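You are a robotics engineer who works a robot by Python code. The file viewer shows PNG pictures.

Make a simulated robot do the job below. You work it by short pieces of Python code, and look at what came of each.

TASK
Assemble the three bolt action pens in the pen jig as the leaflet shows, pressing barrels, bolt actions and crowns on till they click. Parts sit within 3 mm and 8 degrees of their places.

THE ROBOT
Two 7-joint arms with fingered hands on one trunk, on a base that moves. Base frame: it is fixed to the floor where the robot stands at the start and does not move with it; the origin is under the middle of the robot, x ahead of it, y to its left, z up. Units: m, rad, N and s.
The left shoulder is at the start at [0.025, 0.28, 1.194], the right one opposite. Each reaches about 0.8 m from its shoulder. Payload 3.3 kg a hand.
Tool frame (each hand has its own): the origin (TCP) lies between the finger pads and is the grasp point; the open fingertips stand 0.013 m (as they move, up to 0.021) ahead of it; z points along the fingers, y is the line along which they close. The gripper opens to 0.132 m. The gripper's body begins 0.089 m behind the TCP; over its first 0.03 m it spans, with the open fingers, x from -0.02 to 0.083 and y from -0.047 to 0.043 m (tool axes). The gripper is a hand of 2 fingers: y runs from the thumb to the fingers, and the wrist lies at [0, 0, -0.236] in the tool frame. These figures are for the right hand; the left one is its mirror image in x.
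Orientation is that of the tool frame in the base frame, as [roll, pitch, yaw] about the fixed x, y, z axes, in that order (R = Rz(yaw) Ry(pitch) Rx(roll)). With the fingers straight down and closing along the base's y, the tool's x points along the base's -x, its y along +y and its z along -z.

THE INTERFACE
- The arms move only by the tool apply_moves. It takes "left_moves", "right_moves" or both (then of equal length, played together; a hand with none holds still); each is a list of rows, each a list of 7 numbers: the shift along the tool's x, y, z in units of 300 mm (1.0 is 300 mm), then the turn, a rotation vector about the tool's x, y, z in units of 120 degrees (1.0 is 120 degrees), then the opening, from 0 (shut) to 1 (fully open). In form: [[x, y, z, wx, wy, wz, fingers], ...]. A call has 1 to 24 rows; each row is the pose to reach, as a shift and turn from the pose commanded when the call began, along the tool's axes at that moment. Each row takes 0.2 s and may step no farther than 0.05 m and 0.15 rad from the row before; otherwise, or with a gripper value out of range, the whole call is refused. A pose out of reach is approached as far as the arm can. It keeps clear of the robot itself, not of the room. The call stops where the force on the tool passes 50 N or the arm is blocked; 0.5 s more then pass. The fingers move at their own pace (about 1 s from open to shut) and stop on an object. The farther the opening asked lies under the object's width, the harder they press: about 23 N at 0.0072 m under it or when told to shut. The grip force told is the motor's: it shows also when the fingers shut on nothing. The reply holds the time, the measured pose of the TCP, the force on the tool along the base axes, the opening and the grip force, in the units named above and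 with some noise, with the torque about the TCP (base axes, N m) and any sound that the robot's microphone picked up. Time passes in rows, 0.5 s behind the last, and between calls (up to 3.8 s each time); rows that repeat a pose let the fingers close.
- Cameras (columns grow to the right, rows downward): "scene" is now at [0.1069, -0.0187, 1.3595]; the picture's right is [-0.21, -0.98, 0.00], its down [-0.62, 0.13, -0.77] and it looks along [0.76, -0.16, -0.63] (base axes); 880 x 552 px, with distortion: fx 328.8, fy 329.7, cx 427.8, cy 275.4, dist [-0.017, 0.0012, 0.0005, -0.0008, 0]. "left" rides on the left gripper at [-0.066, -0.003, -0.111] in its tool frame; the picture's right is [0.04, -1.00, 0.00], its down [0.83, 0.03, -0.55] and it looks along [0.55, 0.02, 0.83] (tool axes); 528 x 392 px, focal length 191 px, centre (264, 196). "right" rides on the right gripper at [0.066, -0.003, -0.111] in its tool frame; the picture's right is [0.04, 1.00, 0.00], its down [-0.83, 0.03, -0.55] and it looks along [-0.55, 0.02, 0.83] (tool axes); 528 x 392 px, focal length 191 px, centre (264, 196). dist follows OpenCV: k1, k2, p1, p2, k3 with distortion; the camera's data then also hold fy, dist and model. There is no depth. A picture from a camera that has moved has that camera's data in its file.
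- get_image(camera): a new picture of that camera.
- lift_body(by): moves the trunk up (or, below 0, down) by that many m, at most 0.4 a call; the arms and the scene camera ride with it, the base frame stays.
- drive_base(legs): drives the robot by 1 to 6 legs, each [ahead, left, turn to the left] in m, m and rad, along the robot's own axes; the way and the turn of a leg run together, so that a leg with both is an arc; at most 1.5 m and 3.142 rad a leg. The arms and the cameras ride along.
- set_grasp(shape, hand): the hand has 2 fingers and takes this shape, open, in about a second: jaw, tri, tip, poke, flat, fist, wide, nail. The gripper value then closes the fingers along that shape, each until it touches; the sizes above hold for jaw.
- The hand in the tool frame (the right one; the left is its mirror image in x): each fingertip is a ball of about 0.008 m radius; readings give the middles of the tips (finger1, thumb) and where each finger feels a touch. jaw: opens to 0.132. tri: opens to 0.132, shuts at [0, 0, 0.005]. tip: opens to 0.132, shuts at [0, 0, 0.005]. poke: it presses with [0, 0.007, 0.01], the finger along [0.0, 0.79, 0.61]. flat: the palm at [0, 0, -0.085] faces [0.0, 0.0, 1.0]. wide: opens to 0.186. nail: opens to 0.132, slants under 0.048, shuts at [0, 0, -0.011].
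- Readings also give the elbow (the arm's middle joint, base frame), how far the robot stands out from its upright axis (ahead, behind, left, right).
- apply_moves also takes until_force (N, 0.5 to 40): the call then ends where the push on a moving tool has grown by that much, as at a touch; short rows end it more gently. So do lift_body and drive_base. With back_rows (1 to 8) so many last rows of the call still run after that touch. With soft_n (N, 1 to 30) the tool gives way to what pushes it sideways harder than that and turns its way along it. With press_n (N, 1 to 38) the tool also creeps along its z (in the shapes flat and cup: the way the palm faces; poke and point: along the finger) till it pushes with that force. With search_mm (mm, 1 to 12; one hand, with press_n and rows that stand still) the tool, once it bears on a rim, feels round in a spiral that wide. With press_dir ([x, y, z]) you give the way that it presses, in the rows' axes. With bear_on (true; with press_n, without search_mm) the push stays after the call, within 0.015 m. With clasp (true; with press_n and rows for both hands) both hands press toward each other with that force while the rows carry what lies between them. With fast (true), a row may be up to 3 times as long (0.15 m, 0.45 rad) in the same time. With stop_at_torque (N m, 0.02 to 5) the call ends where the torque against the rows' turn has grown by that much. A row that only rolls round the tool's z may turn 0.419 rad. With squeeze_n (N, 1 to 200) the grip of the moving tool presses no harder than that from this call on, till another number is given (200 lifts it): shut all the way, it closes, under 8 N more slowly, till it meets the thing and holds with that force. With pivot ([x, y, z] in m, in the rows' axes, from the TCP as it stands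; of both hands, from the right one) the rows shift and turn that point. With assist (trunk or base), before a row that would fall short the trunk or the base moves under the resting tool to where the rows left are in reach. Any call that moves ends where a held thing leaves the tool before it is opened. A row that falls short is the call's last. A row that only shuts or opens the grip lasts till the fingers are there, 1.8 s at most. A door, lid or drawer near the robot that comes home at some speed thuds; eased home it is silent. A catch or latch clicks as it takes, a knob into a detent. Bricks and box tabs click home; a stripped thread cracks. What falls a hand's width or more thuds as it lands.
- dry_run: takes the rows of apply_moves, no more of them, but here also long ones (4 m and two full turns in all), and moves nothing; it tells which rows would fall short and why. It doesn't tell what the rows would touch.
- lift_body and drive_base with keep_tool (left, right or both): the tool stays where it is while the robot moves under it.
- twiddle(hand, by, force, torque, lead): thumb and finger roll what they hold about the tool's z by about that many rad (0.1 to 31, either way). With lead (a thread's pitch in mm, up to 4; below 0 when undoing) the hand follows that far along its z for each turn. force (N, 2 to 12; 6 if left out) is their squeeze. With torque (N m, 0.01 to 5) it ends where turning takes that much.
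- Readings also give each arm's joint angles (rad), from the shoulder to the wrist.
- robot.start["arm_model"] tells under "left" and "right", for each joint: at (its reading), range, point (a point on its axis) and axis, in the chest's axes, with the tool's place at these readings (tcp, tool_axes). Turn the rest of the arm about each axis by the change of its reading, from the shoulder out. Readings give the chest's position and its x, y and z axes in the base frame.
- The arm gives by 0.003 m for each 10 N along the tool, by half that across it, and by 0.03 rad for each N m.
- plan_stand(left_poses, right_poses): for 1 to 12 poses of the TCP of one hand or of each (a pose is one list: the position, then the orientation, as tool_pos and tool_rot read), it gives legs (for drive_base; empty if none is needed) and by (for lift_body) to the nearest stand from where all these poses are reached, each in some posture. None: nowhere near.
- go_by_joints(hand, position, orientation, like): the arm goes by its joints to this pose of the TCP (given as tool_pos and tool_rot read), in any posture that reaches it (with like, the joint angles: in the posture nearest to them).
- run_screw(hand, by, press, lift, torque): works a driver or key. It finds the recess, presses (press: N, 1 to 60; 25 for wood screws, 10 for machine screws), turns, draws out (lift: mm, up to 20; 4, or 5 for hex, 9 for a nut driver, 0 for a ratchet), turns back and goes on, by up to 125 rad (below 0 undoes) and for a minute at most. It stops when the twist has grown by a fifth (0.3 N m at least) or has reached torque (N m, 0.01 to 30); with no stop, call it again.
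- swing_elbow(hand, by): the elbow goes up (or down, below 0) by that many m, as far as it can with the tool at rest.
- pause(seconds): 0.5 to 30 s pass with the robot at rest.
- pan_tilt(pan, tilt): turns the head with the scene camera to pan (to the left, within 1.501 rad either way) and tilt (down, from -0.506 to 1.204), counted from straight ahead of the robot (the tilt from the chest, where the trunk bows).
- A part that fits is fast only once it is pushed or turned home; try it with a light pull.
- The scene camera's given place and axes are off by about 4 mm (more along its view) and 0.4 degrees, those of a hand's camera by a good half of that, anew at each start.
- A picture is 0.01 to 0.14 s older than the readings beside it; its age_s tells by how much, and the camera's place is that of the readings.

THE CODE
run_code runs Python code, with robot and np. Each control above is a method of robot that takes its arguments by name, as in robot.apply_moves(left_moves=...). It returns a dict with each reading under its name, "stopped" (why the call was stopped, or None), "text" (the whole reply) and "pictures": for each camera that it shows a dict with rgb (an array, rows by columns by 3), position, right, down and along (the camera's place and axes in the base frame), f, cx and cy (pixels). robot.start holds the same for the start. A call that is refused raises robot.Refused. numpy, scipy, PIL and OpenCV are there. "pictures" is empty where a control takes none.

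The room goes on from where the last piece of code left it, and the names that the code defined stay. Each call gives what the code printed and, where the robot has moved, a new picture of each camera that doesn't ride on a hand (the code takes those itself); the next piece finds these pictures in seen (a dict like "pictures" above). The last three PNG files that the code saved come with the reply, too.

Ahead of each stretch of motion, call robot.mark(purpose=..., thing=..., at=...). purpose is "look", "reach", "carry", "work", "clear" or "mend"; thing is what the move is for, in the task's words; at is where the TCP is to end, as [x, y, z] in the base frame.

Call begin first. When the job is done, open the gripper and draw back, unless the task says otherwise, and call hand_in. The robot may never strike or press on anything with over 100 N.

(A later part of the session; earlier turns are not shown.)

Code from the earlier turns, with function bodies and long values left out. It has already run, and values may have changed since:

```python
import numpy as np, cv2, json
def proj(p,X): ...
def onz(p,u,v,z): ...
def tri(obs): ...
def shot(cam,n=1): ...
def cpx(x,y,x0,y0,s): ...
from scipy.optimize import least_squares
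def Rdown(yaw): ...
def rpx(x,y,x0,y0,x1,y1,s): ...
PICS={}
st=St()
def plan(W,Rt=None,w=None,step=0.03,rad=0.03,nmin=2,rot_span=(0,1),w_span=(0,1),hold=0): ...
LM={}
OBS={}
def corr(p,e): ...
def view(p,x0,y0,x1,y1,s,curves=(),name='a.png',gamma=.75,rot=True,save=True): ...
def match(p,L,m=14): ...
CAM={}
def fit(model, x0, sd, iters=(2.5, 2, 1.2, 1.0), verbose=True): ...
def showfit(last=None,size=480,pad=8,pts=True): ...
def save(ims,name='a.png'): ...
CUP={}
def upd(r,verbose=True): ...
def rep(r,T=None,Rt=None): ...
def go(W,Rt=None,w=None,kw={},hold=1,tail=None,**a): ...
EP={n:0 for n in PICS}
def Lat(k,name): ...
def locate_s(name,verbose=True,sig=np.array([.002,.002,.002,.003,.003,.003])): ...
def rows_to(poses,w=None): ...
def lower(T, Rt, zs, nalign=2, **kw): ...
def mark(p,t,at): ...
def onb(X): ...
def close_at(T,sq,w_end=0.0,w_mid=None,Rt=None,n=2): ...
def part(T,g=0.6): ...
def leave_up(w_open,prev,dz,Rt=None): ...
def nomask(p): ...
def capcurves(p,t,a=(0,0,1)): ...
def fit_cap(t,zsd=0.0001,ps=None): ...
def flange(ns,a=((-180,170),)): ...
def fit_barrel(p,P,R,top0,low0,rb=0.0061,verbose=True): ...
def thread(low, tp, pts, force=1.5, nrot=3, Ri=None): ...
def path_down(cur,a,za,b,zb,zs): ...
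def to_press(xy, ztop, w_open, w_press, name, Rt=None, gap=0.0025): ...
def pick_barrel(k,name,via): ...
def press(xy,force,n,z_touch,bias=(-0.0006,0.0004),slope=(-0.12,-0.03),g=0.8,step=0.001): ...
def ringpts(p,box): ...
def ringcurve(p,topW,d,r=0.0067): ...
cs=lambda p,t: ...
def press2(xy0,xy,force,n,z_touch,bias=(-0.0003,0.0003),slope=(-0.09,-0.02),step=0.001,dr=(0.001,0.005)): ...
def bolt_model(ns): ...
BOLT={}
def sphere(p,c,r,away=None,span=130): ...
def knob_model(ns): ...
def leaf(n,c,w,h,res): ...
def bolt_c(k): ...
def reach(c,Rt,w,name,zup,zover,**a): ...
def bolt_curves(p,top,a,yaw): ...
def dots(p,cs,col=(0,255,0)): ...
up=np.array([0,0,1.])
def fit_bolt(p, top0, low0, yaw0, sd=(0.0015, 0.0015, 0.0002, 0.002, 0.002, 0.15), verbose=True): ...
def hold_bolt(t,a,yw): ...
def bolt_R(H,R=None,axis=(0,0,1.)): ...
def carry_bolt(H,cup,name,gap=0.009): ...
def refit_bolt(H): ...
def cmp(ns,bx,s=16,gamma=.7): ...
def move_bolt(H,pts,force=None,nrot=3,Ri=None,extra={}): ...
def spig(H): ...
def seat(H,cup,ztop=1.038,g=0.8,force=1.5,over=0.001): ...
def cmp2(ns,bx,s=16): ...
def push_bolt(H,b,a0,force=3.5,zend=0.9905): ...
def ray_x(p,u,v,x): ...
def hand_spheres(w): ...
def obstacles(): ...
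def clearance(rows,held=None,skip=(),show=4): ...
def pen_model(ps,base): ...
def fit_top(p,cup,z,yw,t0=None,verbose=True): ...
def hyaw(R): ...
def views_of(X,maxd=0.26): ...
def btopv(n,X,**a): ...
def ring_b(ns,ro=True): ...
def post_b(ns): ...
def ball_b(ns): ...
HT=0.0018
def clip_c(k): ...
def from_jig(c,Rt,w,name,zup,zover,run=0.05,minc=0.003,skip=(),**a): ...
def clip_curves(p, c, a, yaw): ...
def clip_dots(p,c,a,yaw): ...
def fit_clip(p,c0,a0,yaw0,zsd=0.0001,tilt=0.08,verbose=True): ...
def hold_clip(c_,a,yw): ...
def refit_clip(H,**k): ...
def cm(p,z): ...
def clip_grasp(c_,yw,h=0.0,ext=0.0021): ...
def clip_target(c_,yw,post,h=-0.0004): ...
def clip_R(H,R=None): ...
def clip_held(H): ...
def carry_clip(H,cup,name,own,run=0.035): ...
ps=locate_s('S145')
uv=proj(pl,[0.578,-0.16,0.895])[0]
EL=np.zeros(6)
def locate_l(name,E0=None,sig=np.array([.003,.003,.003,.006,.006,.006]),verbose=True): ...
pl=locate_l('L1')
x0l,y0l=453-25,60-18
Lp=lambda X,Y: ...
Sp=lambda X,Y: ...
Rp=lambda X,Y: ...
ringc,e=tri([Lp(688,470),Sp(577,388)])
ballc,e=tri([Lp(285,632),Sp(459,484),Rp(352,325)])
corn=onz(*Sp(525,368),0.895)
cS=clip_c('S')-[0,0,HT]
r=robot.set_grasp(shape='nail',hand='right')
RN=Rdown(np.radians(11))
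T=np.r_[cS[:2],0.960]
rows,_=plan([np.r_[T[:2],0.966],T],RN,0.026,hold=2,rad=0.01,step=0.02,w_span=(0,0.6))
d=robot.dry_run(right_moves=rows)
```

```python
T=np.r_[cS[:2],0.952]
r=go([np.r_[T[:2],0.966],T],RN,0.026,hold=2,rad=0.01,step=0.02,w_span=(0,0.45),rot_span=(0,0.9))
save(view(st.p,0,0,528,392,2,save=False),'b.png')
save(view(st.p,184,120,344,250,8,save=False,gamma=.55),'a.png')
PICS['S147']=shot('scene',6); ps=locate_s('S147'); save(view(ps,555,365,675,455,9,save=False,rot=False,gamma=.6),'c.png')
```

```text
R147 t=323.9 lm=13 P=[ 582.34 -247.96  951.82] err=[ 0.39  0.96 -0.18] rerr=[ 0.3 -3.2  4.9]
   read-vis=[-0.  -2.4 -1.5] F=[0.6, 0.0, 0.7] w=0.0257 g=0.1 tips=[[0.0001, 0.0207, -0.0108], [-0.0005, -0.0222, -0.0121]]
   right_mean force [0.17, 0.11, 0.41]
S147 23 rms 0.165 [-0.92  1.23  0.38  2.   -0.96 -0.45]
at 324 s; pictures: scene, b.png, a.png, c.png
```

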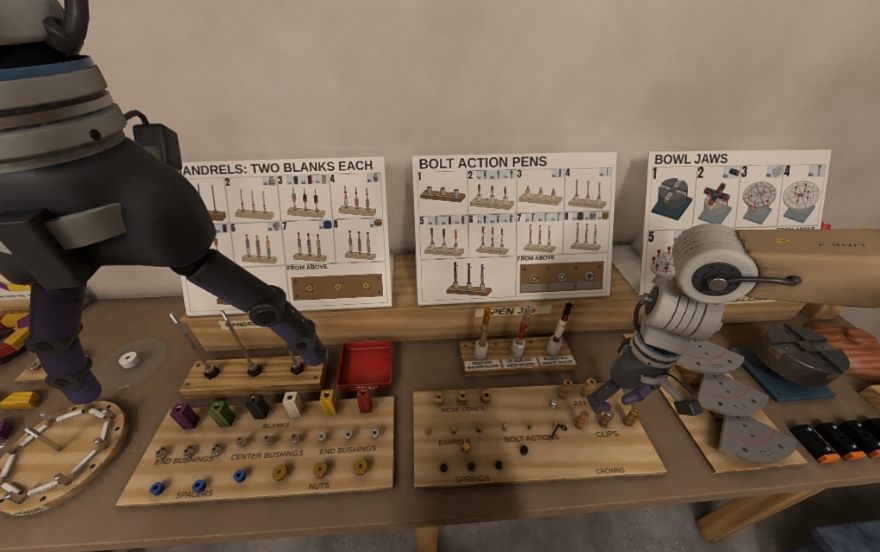

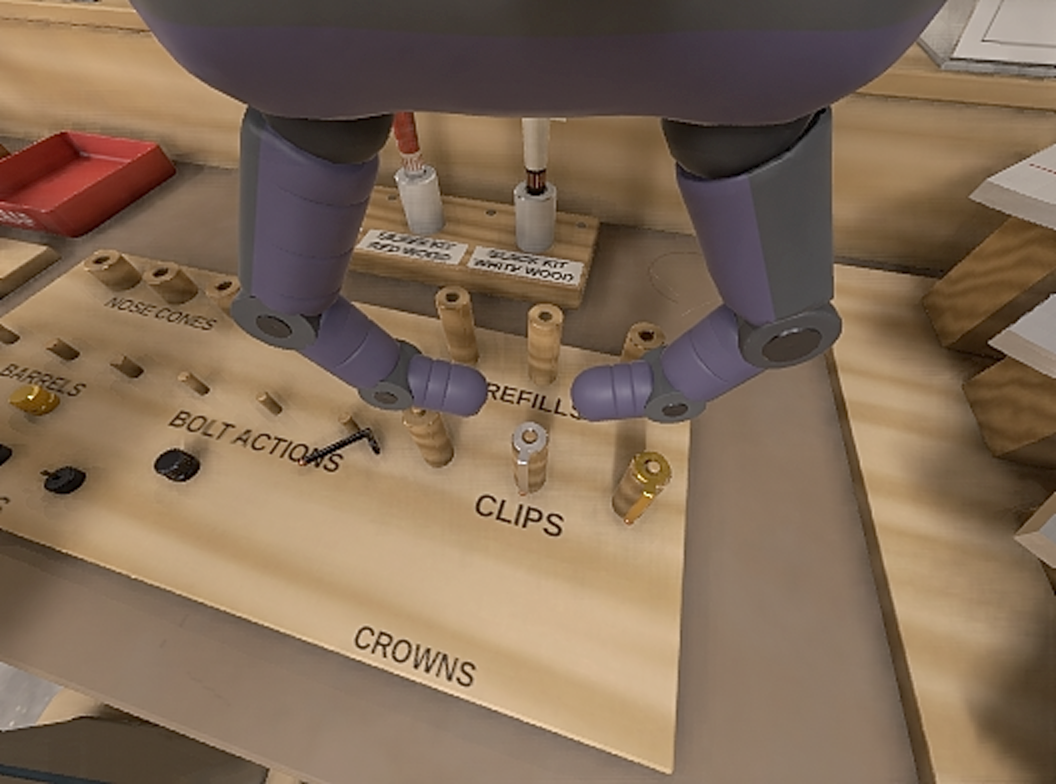

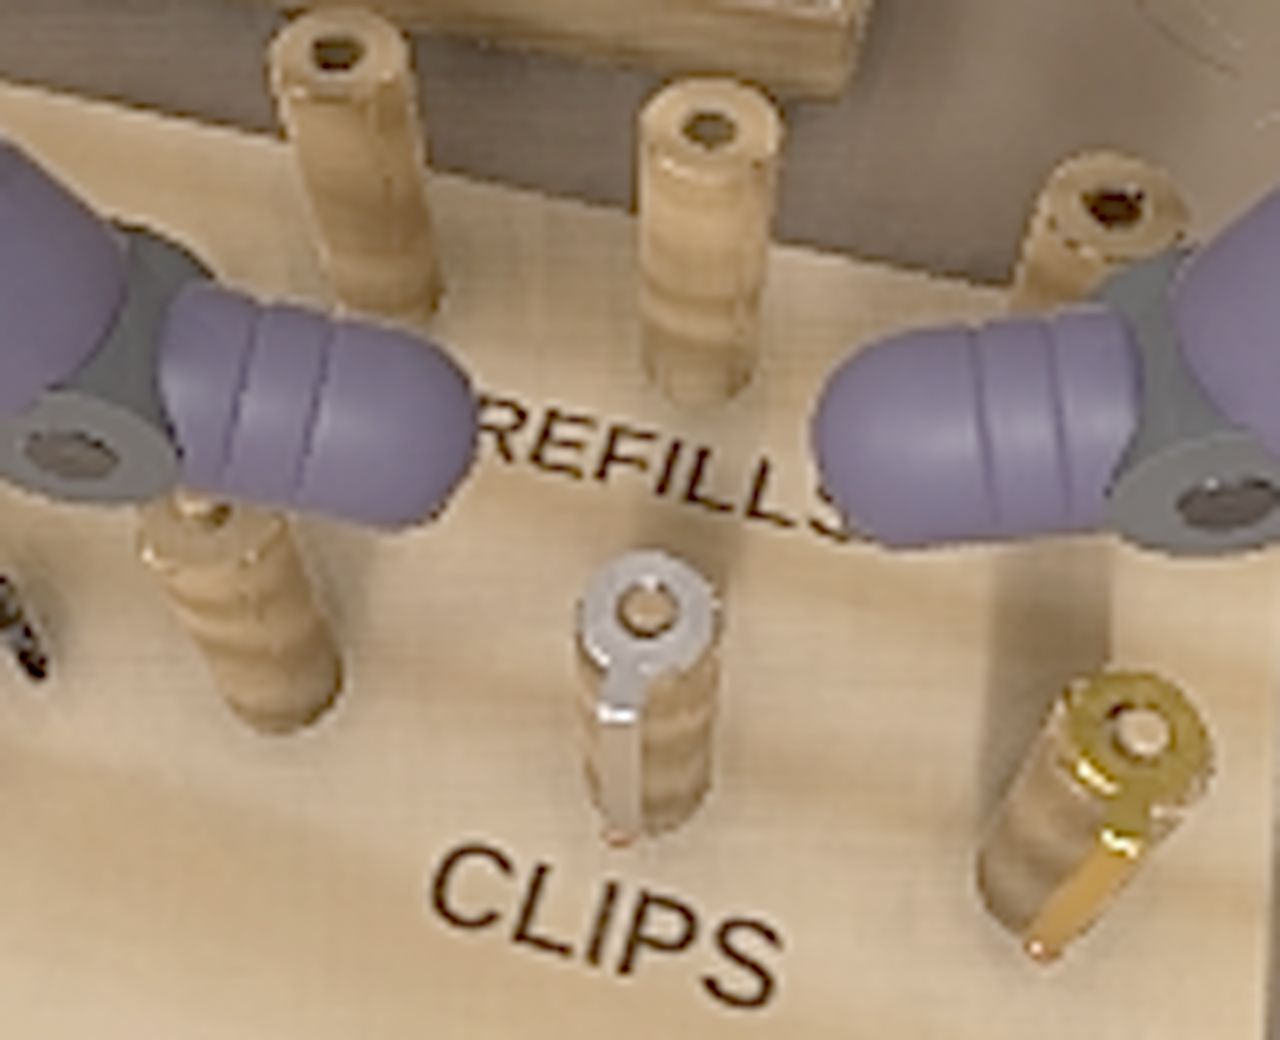

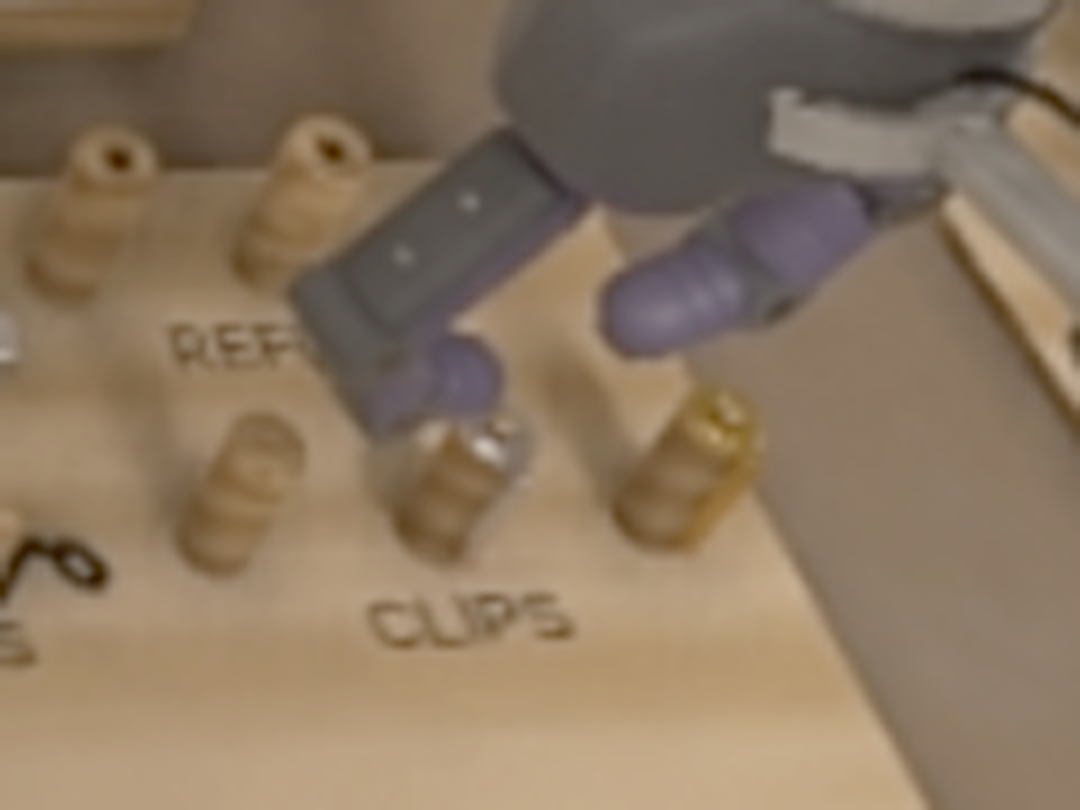

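```python
for nm,(X,Y,xp) in dict(fj1=(70,455,0.0085),tj1=(1228,505,0.0095),fend=(478,425,0),tend=(812,435,0),ftopedge=(385,330,0),fbotedge=(385,528,0),ttop=(905,335,0),tbot=(905,548,0)).items():
    u,v=rpx(X,Y,184,120,344,250,8); print(nm,(ray_x(st.p,u,v,xp)*1000).round(1))
def ball_tool(p,c0):
    q=nomask(p)
    def m(x):
        c=st.P+st.R@np.r_[0,x[0],x[1]]; return [(q,sphere(q,c,x[2],-np.sign(x[0])*st.R[:,1],85))]
    return fit(m,c0,[.002,.002,.001],iters=(2,1.5,1,1))
ball_tool(st.p,[0.0207,-0.011,0.008]); i1=showfit(size=300); ball_tool(st.p,[-0.0222,-0.012,0.0085]); save(np.hstack([i1,showfit(size=300)]))
c_,a,yw=fit_clip(st.p,cS,up,np.radians(-1.8),tilt=0.02); print(cS*1000)
save(view(st.p,330,150,390,190,18,save=False,gamma=.7),'b.png')
```

```text
fj1 [  8.5  40.7 -18.1]
tj1 [  9.5 -41.9 -18.4]
fend [  0.   12.6 -11. ]
tend [  0.  -13.6 -11.2]
ftopedge [  0.   18.3 -23. ]
fbotedge [ 0.  22.4  6. ]
ttop [  0.  -19.  -24.4]
tbot [  0.  -23.3   6.3]
fit [ 21.15 -10.33   8.62] sd [0.21 0.17 0.16] n 13 med|r| 0.13
fit [-22.2  -10.84   8.76] sd [0.21 0.15 0.14] n 13 med|r| 0.12
clip [ 582.32 -248.82  931.81] lean deg [ 0.6 -0.3] yaw -1.6 in tool [ 0.26 -0.84 20.01]
[ 581.9524 -248.9117  931.8   ]
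at 324 s; pictures: a.png, b.png
```

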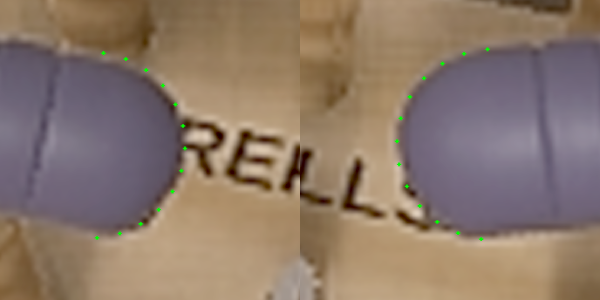

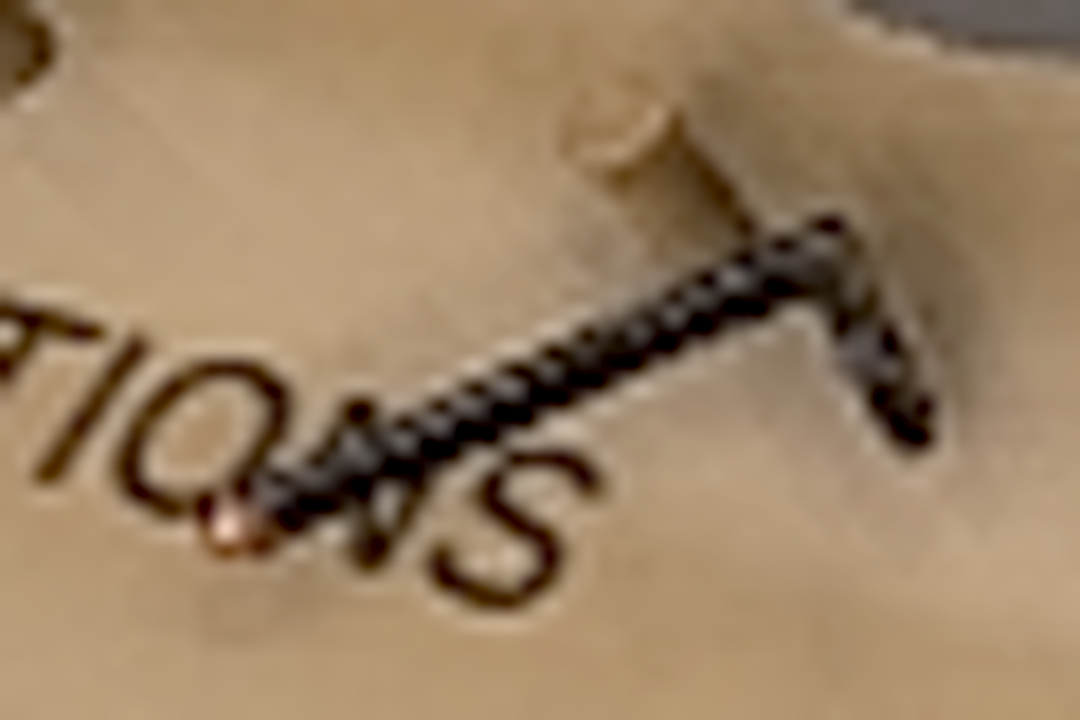

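```python
GN=np.array([0,-0.0005,0.0])
T=np.r_[cS[:2],0.9277]-RN@GN; T=part(T,0.7)
zs=[0.944,0.937,0.932,0.9293,0.9277,0.9277]
r=lower(T,RN,zs,nalign=3,until_force=2.5)
c_,a,yw=fit_clip(st.p,cS,up,np.radians(-1.8),tilt=0.02)
save(view(st.p,224,140,304,230,10,save=False,gamma=.55),'a.png')
```

```text
R148 t=325.5 lm=12 P=[ 581.11 -248.72  927.48] err=[-0.89 -0.43 -0.22] rerr=[ 1.1 -0.1 -3. ]
   read-vis=[-0.9 -2.4 -2.1] F=[0.5, -0.6, -0.4] w=0.0257 g=0.1 tips=[[0.0001, 0.0207, -0.0108], [-0.0005, -0.0222, -0.0121]]
clip [ 582.49 -248.77  931.82] lean deg [0.9 0.3] yaw -1.9 in tool [-1.34 -0.31 -4.35]
at 326 s; pictures: scene, a.png
```

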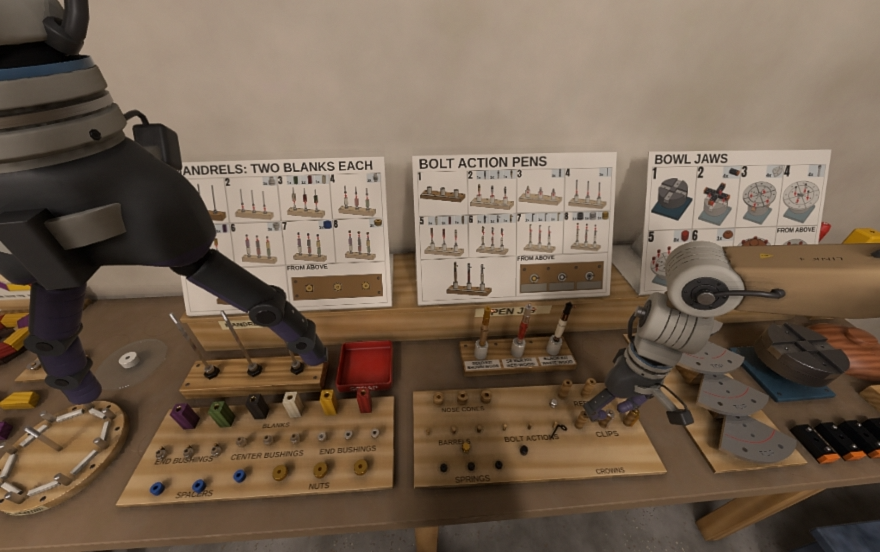

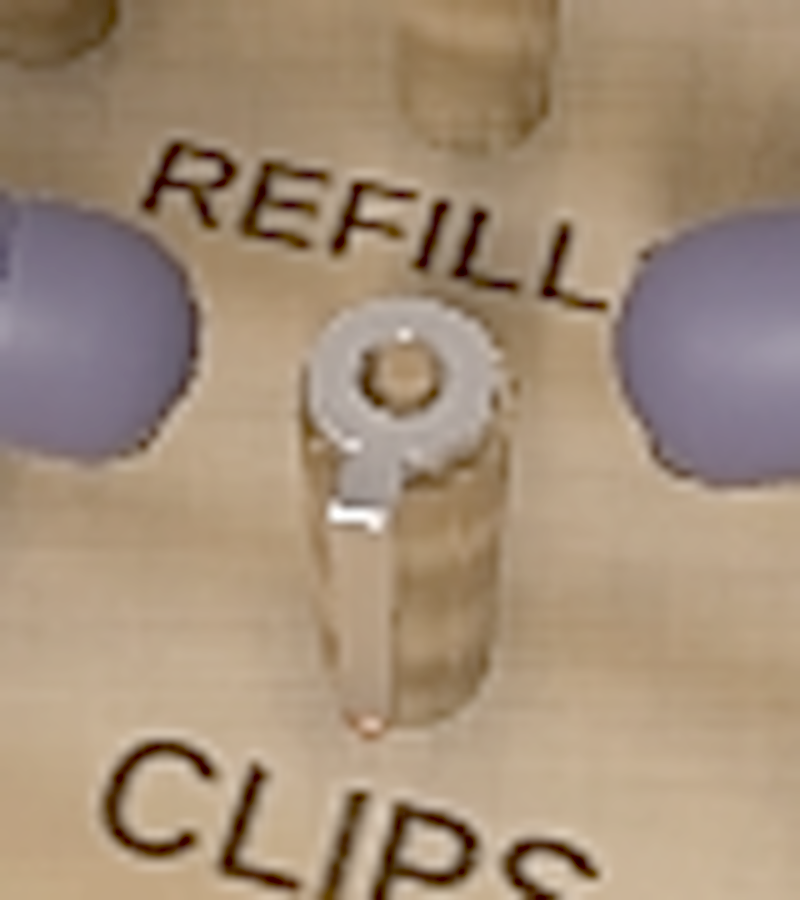

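```python
cS2=np.r_[(c_[:2]+cS[:2])/2,0.9318]
T=np.r_[cS2[:2],0.9275]-st.R@GN; T=part(T,0.8)
r=close_at(T,1.5,0.0,w_mid=0.022)
c_,a,yw=fit_clip(st.p,c_,up,yw)
save(np.hstack([view(CAM[n],234,150,294,225,10,save=False,gamma=.55) for n in ['R148',st.name]]))
```

```text
R149 t=327.4 lm=12 P=[ 581.7  -247.79  927.25] err=[-0.22  0.63 -0.25] rerr=[0.6 0.1 0.2]
   read-vis=[-0.  -0.9 -1.4] F=[-0.3, 1.6, 0.1] w=0.0078 g=1.5 tips=[[-0.0003, 0.0107, -0.01], [-0.0005, -0.0142, -0.0114]]
   right_mean force [-0.26, 0.39, 0.32]
   right_touch [[-0.0011, 0.0066, -0.0027], [0.0019, -0.0075, -0.0044]]
clip [ 582.24 -249.06  931.84] lean deg [-1.6 -0.4] yaw -1.9 in tool [-0.29 -1.34 -4.59]
at 327 s; pictures: scene, a.png
```

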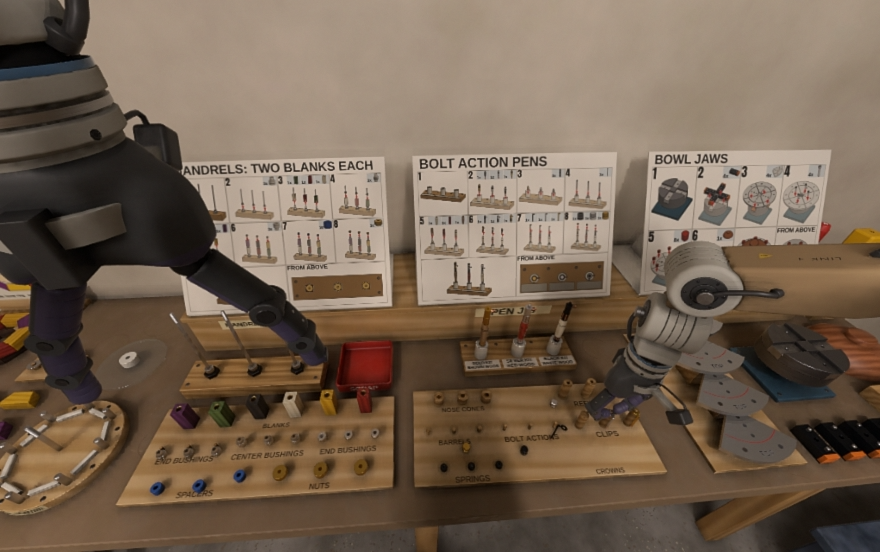

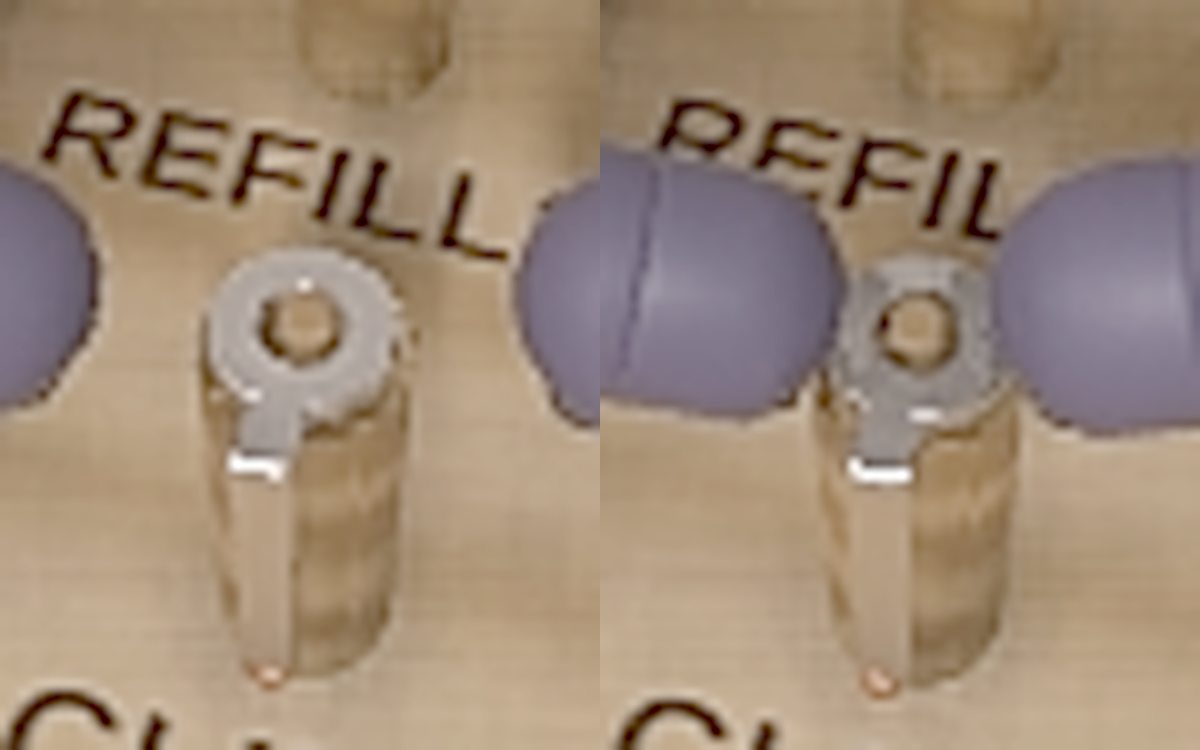

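```python
g_=robot.get_image(camera='right'); print([k for k in g_ if k.startswith('right')])
def touches(n=8):
    A=[]
    for i in range(n):
        g_=robot.get_image(camera='right')
        if 'right_touch' in g_: A.append(np.ravel(g_['right_touch']).tolist()+np.ravel(g_['right_fingertips']).tolist())
    return A
A=touches(10); print(np.round(np.array(A)*1000,1) if A else None); print(g_['text'][-400:])
```

```text
[]
None
taken
at 327 s; pictures: none, as the robot has not moved
```

```python
def feel(n=3):
    A=[]
    for i in range(n):
        g_=robot.pause(seconds=0.5)
        print(g_.get('right_touch'),g_['right_fingertips'],g_['right_width'],g_['right_gripper_force'],g_.get('right_mean force'))
    return g_
g_=feel(3); upd(g_); c_,a,yw=fit_clip(st.p,c_,up,yw)
save(np.hstack([view(CAM[n],244,160,284,225,14,save=False,gamma=.6) for n in ['R149',st.name]]))
```

```text
[[-0.0011, 0.0061, -0.0032], None] [[0.0002, 0.0122, -0.0098], [-0.0005, -0.0142, -0.0114]] 0.0079 1.5 [-0.15, 1.67, 0.07]
[[-0.0012, 0.0054, -0.0027], None] [[0.0002, 0.0122, -0.0098], [-0.0005, -0.0142, -0.0114]] 0.0079 1.6 [-0.3, 1.74, 0.78]
[[-0.001, 0.0058, -0.0026], None] [[0.0002, 0.0122, -0.0098], [-0.0005, -0.0142, -0.0114]] 0.0079 1.6 [-0.26, 1.37, 0.44]
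clip [ 581.92 -249.21  931.87] lean deg [-0.2 -0.1] yaw -3.7 in tool [ 0.02 -1.31 -4.57]
at 329 s; pictures: scene, a.png
```

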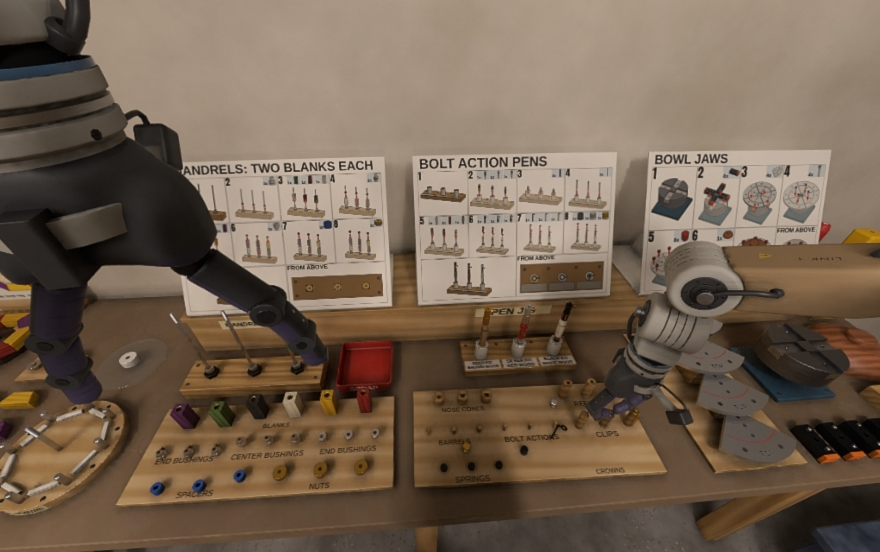

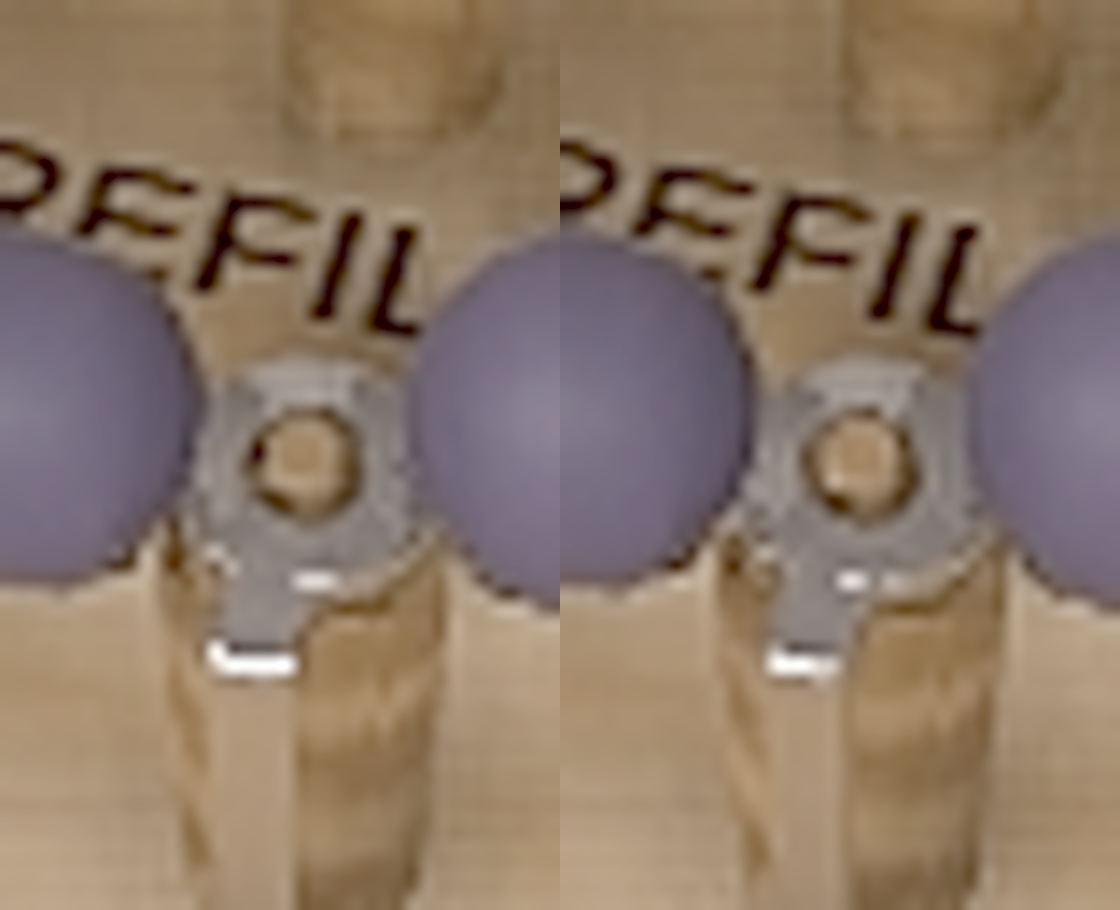

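```python
cS2=np.r_[0.5820,-0.2490,0.9318]
GN=np.array([0,-0.0009,0.0])
T=np.r_[cS2[:2],st.P[2]-0.0016]-st.R@GN; print((T-st.P)*1000)
rows=rows_to([(st.P,st.R)],0.013)+rows_to([(T,st.R)]*2,0.013)+rows_to([(T,st.R)],0.0)
r=robot.apply_moves(right_moves=rows,squeeze_n=1.5); st.w=0; upd(r); rep(r,T)
g_=feel(3); upd(g_); c_,a,yw=fit_clip(st.p,c_,up,yw); print(st.P*1000)
save(np.hstack([view(CAM[n],244,160,284,225,14,save=False,gamma=.6) for n in ['R150',st.name]]))
```

```text
[ 0.1319 -0.1973 -1.5989]
R151 t=330.9 lm=12 P=[ 582.17 -248.18  925.87] err=[ 0.34 -0.07  0.17]
   read-vis=[-0.9 -1.4 -1.5] F=[-0.6, 0.4, 0.4] w=0.0086 g=1.6 tips=[[0.0004, 0.0115, -0.0114], [-0.0004, -0.0129, -0.0115]]
   right_mean force [0.32, -0.51, 0.45]
   right_touch [[-0.0018, 0.0071, -0.0033], [0.0014, -0.0081, -0.004]]
[[-0.0003, 0.0068, -0.004], [0.0022, -0.0076, -0.004]] [[0.0004, 0.0115, -0.0114], [-0.0004, -0.0129, -0.0115]] 0.0085 1.7 [-0.11, -0.36, 0.31]
[[-0.0014, 0.0071, -0.0041], [0.0021, -0.0078, -0.0038]] [[0.0004, 0.0115, -0.0114], [-0.0004, -0.0129, -0.0115]] 0.0085 1.7 [-0.04, -0.82, 0.21]
[[-0.0011, 0.0069, -0.0037], [0.002, -0.0083, -0.0042]] [[0.0004, 0.0115, -0.0114], [-0.0004, -0.0129, -0.0115]] 0.0085 0.7 [0.21, -0.75, 0.5]
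clip [ 582.47 -248.7   931.87] lean deg [ 1.3 -0.3] yaw -2.7 in tool [-0.21 -0.52 -5.68]
[ 582.1718 -248.2203  926.1944]
at 332 s; pictures: scene, a.png
```

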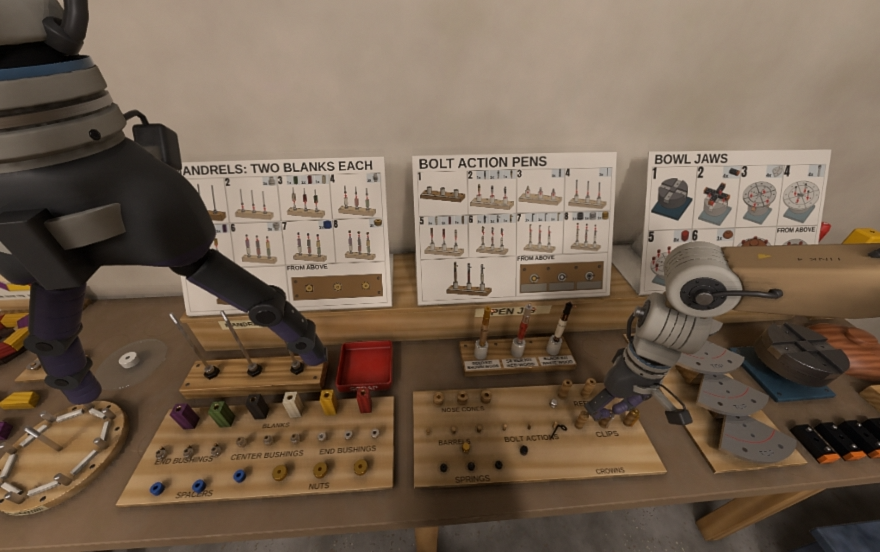

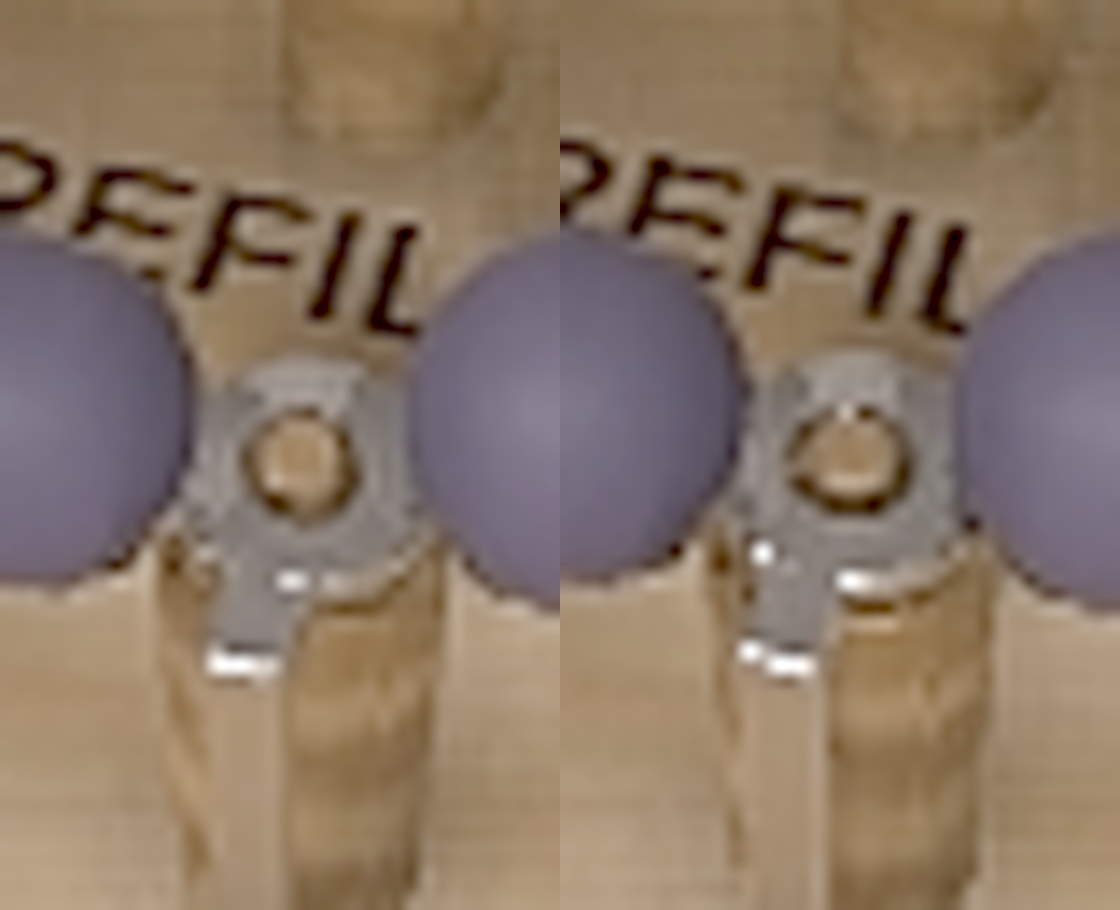

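```python
mark('carry','silver clip',[CUP['cupM'][0],CUP['cupM'][1],1.036])
P_=st.P.copy(); H=hold_clip(c_,up,yw)
r=robot.apply_moves(right_moves=rows_to([(P_+[0,0,z],st.R) for z in np.arange(1,13)*0.00027]),squeeze_n=2); upd(r); rep(r)
c1,a,yw1=fit_clip(st.p,c_,up,yw)
save(np.hstack([view(CAM[n],244,160,284,225,14,save=False,gamma=.6) for n in ['R152',st.name]]))
```

```text
R153 t=334.6 lm=11 P=[ 582.89 -248.29  927.94]
   read-vis=[-0.4 -2.1 -0.9] F=[0.1, -1.7, 0.1] w=0.0071 g=2.0 tips=[[-0.0005, 0.0108, -0.011], [-0.0004, -0.0129, -0.0115]]
   right_touch [[0.0002, 0.0056, -0.0043], [0.0033, -0.007, -0.0034]]
   stopped in row 9 (right hand): the held thing left the tool; the commanded pose is now the measured one
clip [ 582.3  -249.3   931.88] lean deg [-0.3  0.6] yaw -8.2 in tool [ 0.77 -0.88 -3.94]
at 335 s; pictures: scene, a.png
```

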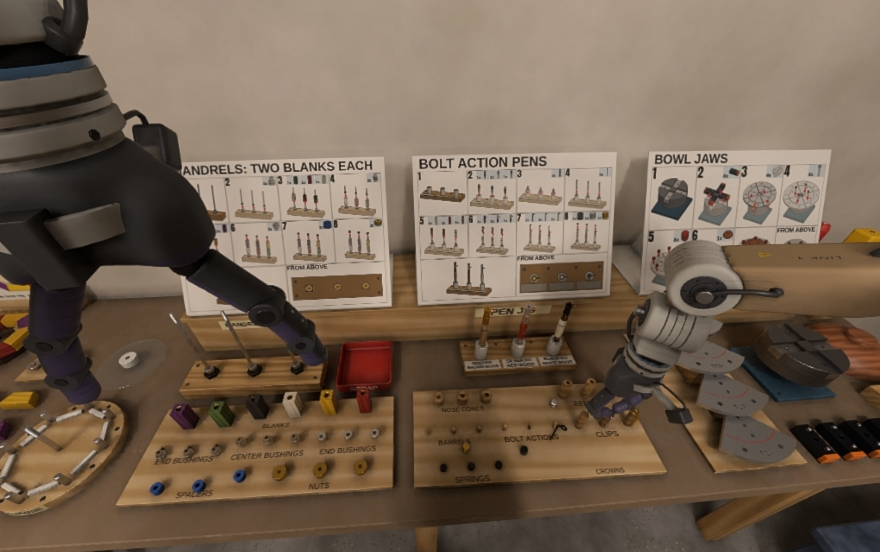

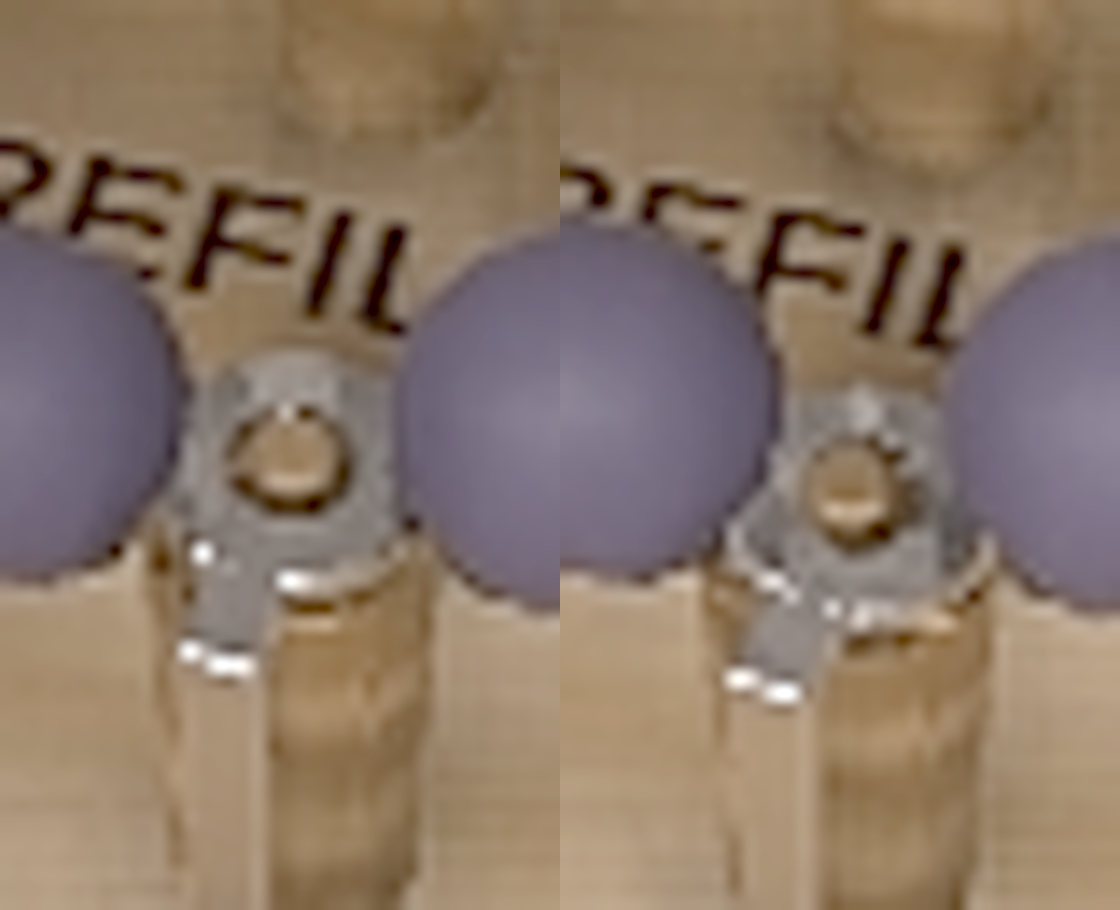

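```python
P_=st.P.copy()
r=robot.apply_moves(right_moves=rows_to([(P_+[0,-0.0003,z],st.R) for z in np.arange(1,8)*0.0003]),squeeze_n=2); upd(r); rep(r)
c1,a,yw1=fit_clip(nomask(st.p),c1,up,yw1,zsd=0.002)
save(np.hstack([view(CAM[n],244,160,284,225,14,save=False,gamma=.6) for n in ['R153',st.name]]))
```

```text
R154 t=336.0 lm=11 P=[ 582.63 -248.66  929.51]
   read-vis=[-0.1 -1.9 -1.6] F=[-0.3, -0.6, -1.8] w=0.0075 g=2.0 tips=[[-0.0005, 0.0108, -0.011], [-0.0007, -0.0124, -0.0107]]
   right_touch [[0.0001, 0.0049, -0.0046], [0.0011, -0.0059, -0.005]]
clip [ 580.98 -249.46  934.36] lean deg [-2.3  0.1] yaw -10.2 in tool [ 1.77 -0.46 -4.85]
at 336 s; pictures: scene, a.png
```

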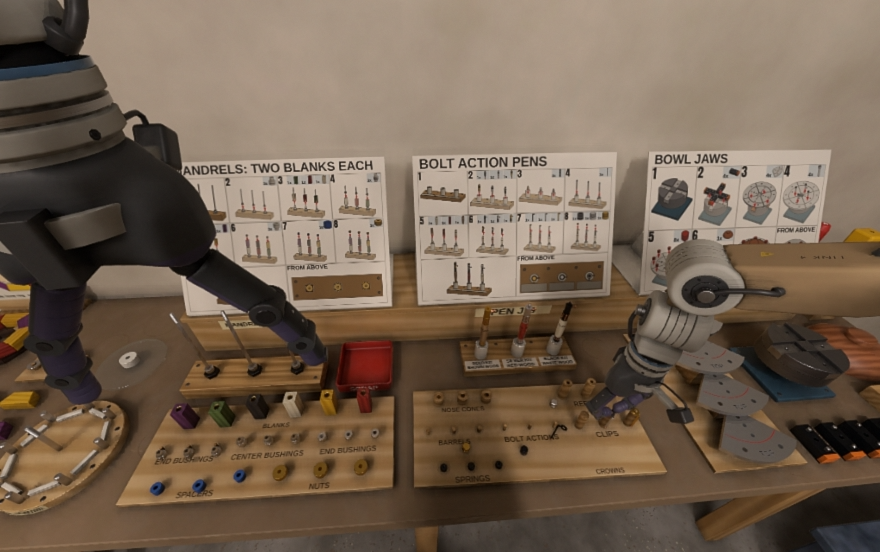

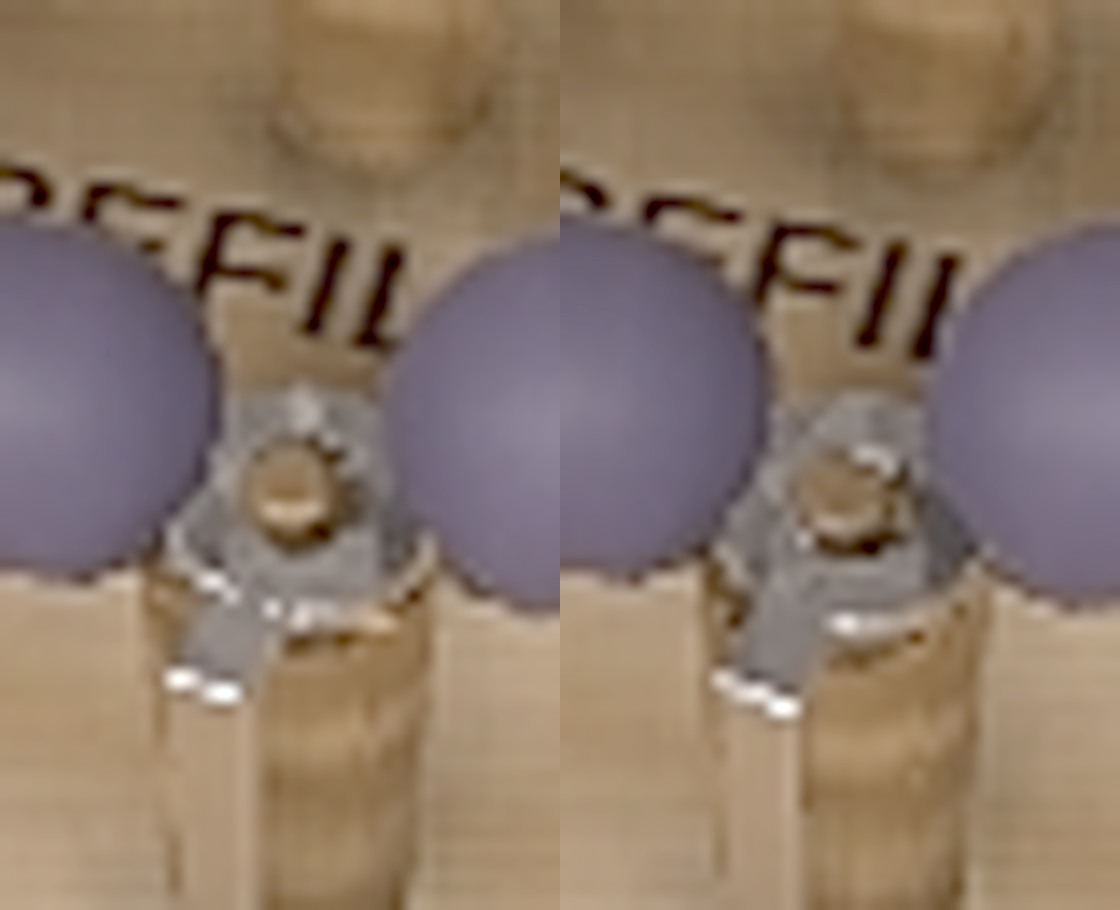

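```python
g_=feel(3); upd(g_); print(st.P*1000, len(OBS[st.name]), list(OBS[st.name]))
c1,a,yw1=fit_clip(nomask(st.p),c1,up,yw1,zsd=0.002)
save(np.hstack([view(CAM[n],246,148,282,222,12,save=False,gamma=.7) for n in ['R152','R153','R154',st.name]])[:, :])
for n in ['R148','R150','R152','R153','R154',st.name]:
    p=CAM[n]; print(n,{k:(np.array(OBS[n][k])-proj(p,Lat(k,n)['X'])[0]).round(2).tolist() for k in OBS[n] if k in('CLIPS','ILLS','CROWNS','jKa','jKb','scr4','scr3')})
```

```text
[[0.0015, 0.0059, -0.0038], [0.0017, -0.0063, -0.0036]] [[-0.0005, 0.0108, -0.011], [-0.0007, -0.0124, -0.0107]] 0.0075 1.6 [0.18, 0.05, -0.2]
[[0.0006, 0.0051, -0.0041], [0.0019, -0.0065, -0.0043]] [[-0.0005, 0.0108, -0.011], [-0.0007, -0.0124, -0.0107]] 0.0075 1.9 [0.16, 0.01, -0.4]
[[0.0009, 0.0054, -0.0041], [0.0016, -0.0059, -0.0041]] [[-0.0005, 0.0108, -0.011], [-0.0007, -0.0124, -0.0107]] 0.0075 2.0 [-0.02, 0.24, -0.24]
R155 landmarks 11 rms px 0.132 d [ 0.84  0.86  1.05  0.18 -2.03 -1.47]
[ 582.9743 -248.4085  929.6488] 11 ['NOSE', 'CONES', 'BOLT', 'ACTI', 'CLIPS', 'CROWNS', 'jSb', 'jKa', 'jKb', 'scr3', 'scr4']
clip [ 580.67 -249.84  935.07] lean deg [-2.8 -1.4] yaw -13.5 in tool [ 2.53 -0.96 -5.42]
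R148 {'CLIPS': [-0.09, 0.03], 'CROWNS': [0.1, 0.02], 'jKa': [-0.1, -0.04], 'jKb': [-0.02, -0.04], 'scr3': [0.1, 0.14], 'scr4': [-0.0, -0.06]}
R150 {'CLIPS': [-0.13, 0.01], 'CROWNS': [0.08, -0.05], 'jKa': [-0.05, 0.02], 'jKb': [0.05, -0.01], 'scr3': [0.07, 0.17], 'scr4': [0.41, -0.1]}
R152 {'CLIPS': [-0.11, -0.03], 'CROWNS': [0.07, 0.04], 'jKa': [-0.07, -0.01], 'jKb': [-0.04, -0.02], 'scr3': [0.25, 0.17], 'scr4': [0.31, -0.14]}
R153 {'CLIPS': [-0.2, -0.04], 'CROWNS': [0.05, -0.04], 'jKa': [-0.08, 0.02], 'jKb': [0.02, 0.0], 'scr3': [0.13, 0.14], 'scr4': [0.34, -0.24]}
R154 {'CLIPS': [-0.13, -0.05], 'CROWNS': [0.08, -0.03], 'jKa': [-0.12, 0.02], 'jKb': [0.02, -0.01], 'scr3': [0.05, 0.13], 'scr4': [0.47, -0.16]}
R155 {'CLIPS': [-0.09, -0.05], 'CROWNS': [0.08, -0.01], 'jKa': [-0.09, -0.01], 'jKb': [-0.05, -0.02], 'scr3': [0.24, 0.02], 'scr4': [0.5, -0.03]}
at 338 s; pictures: scene, a.png
```

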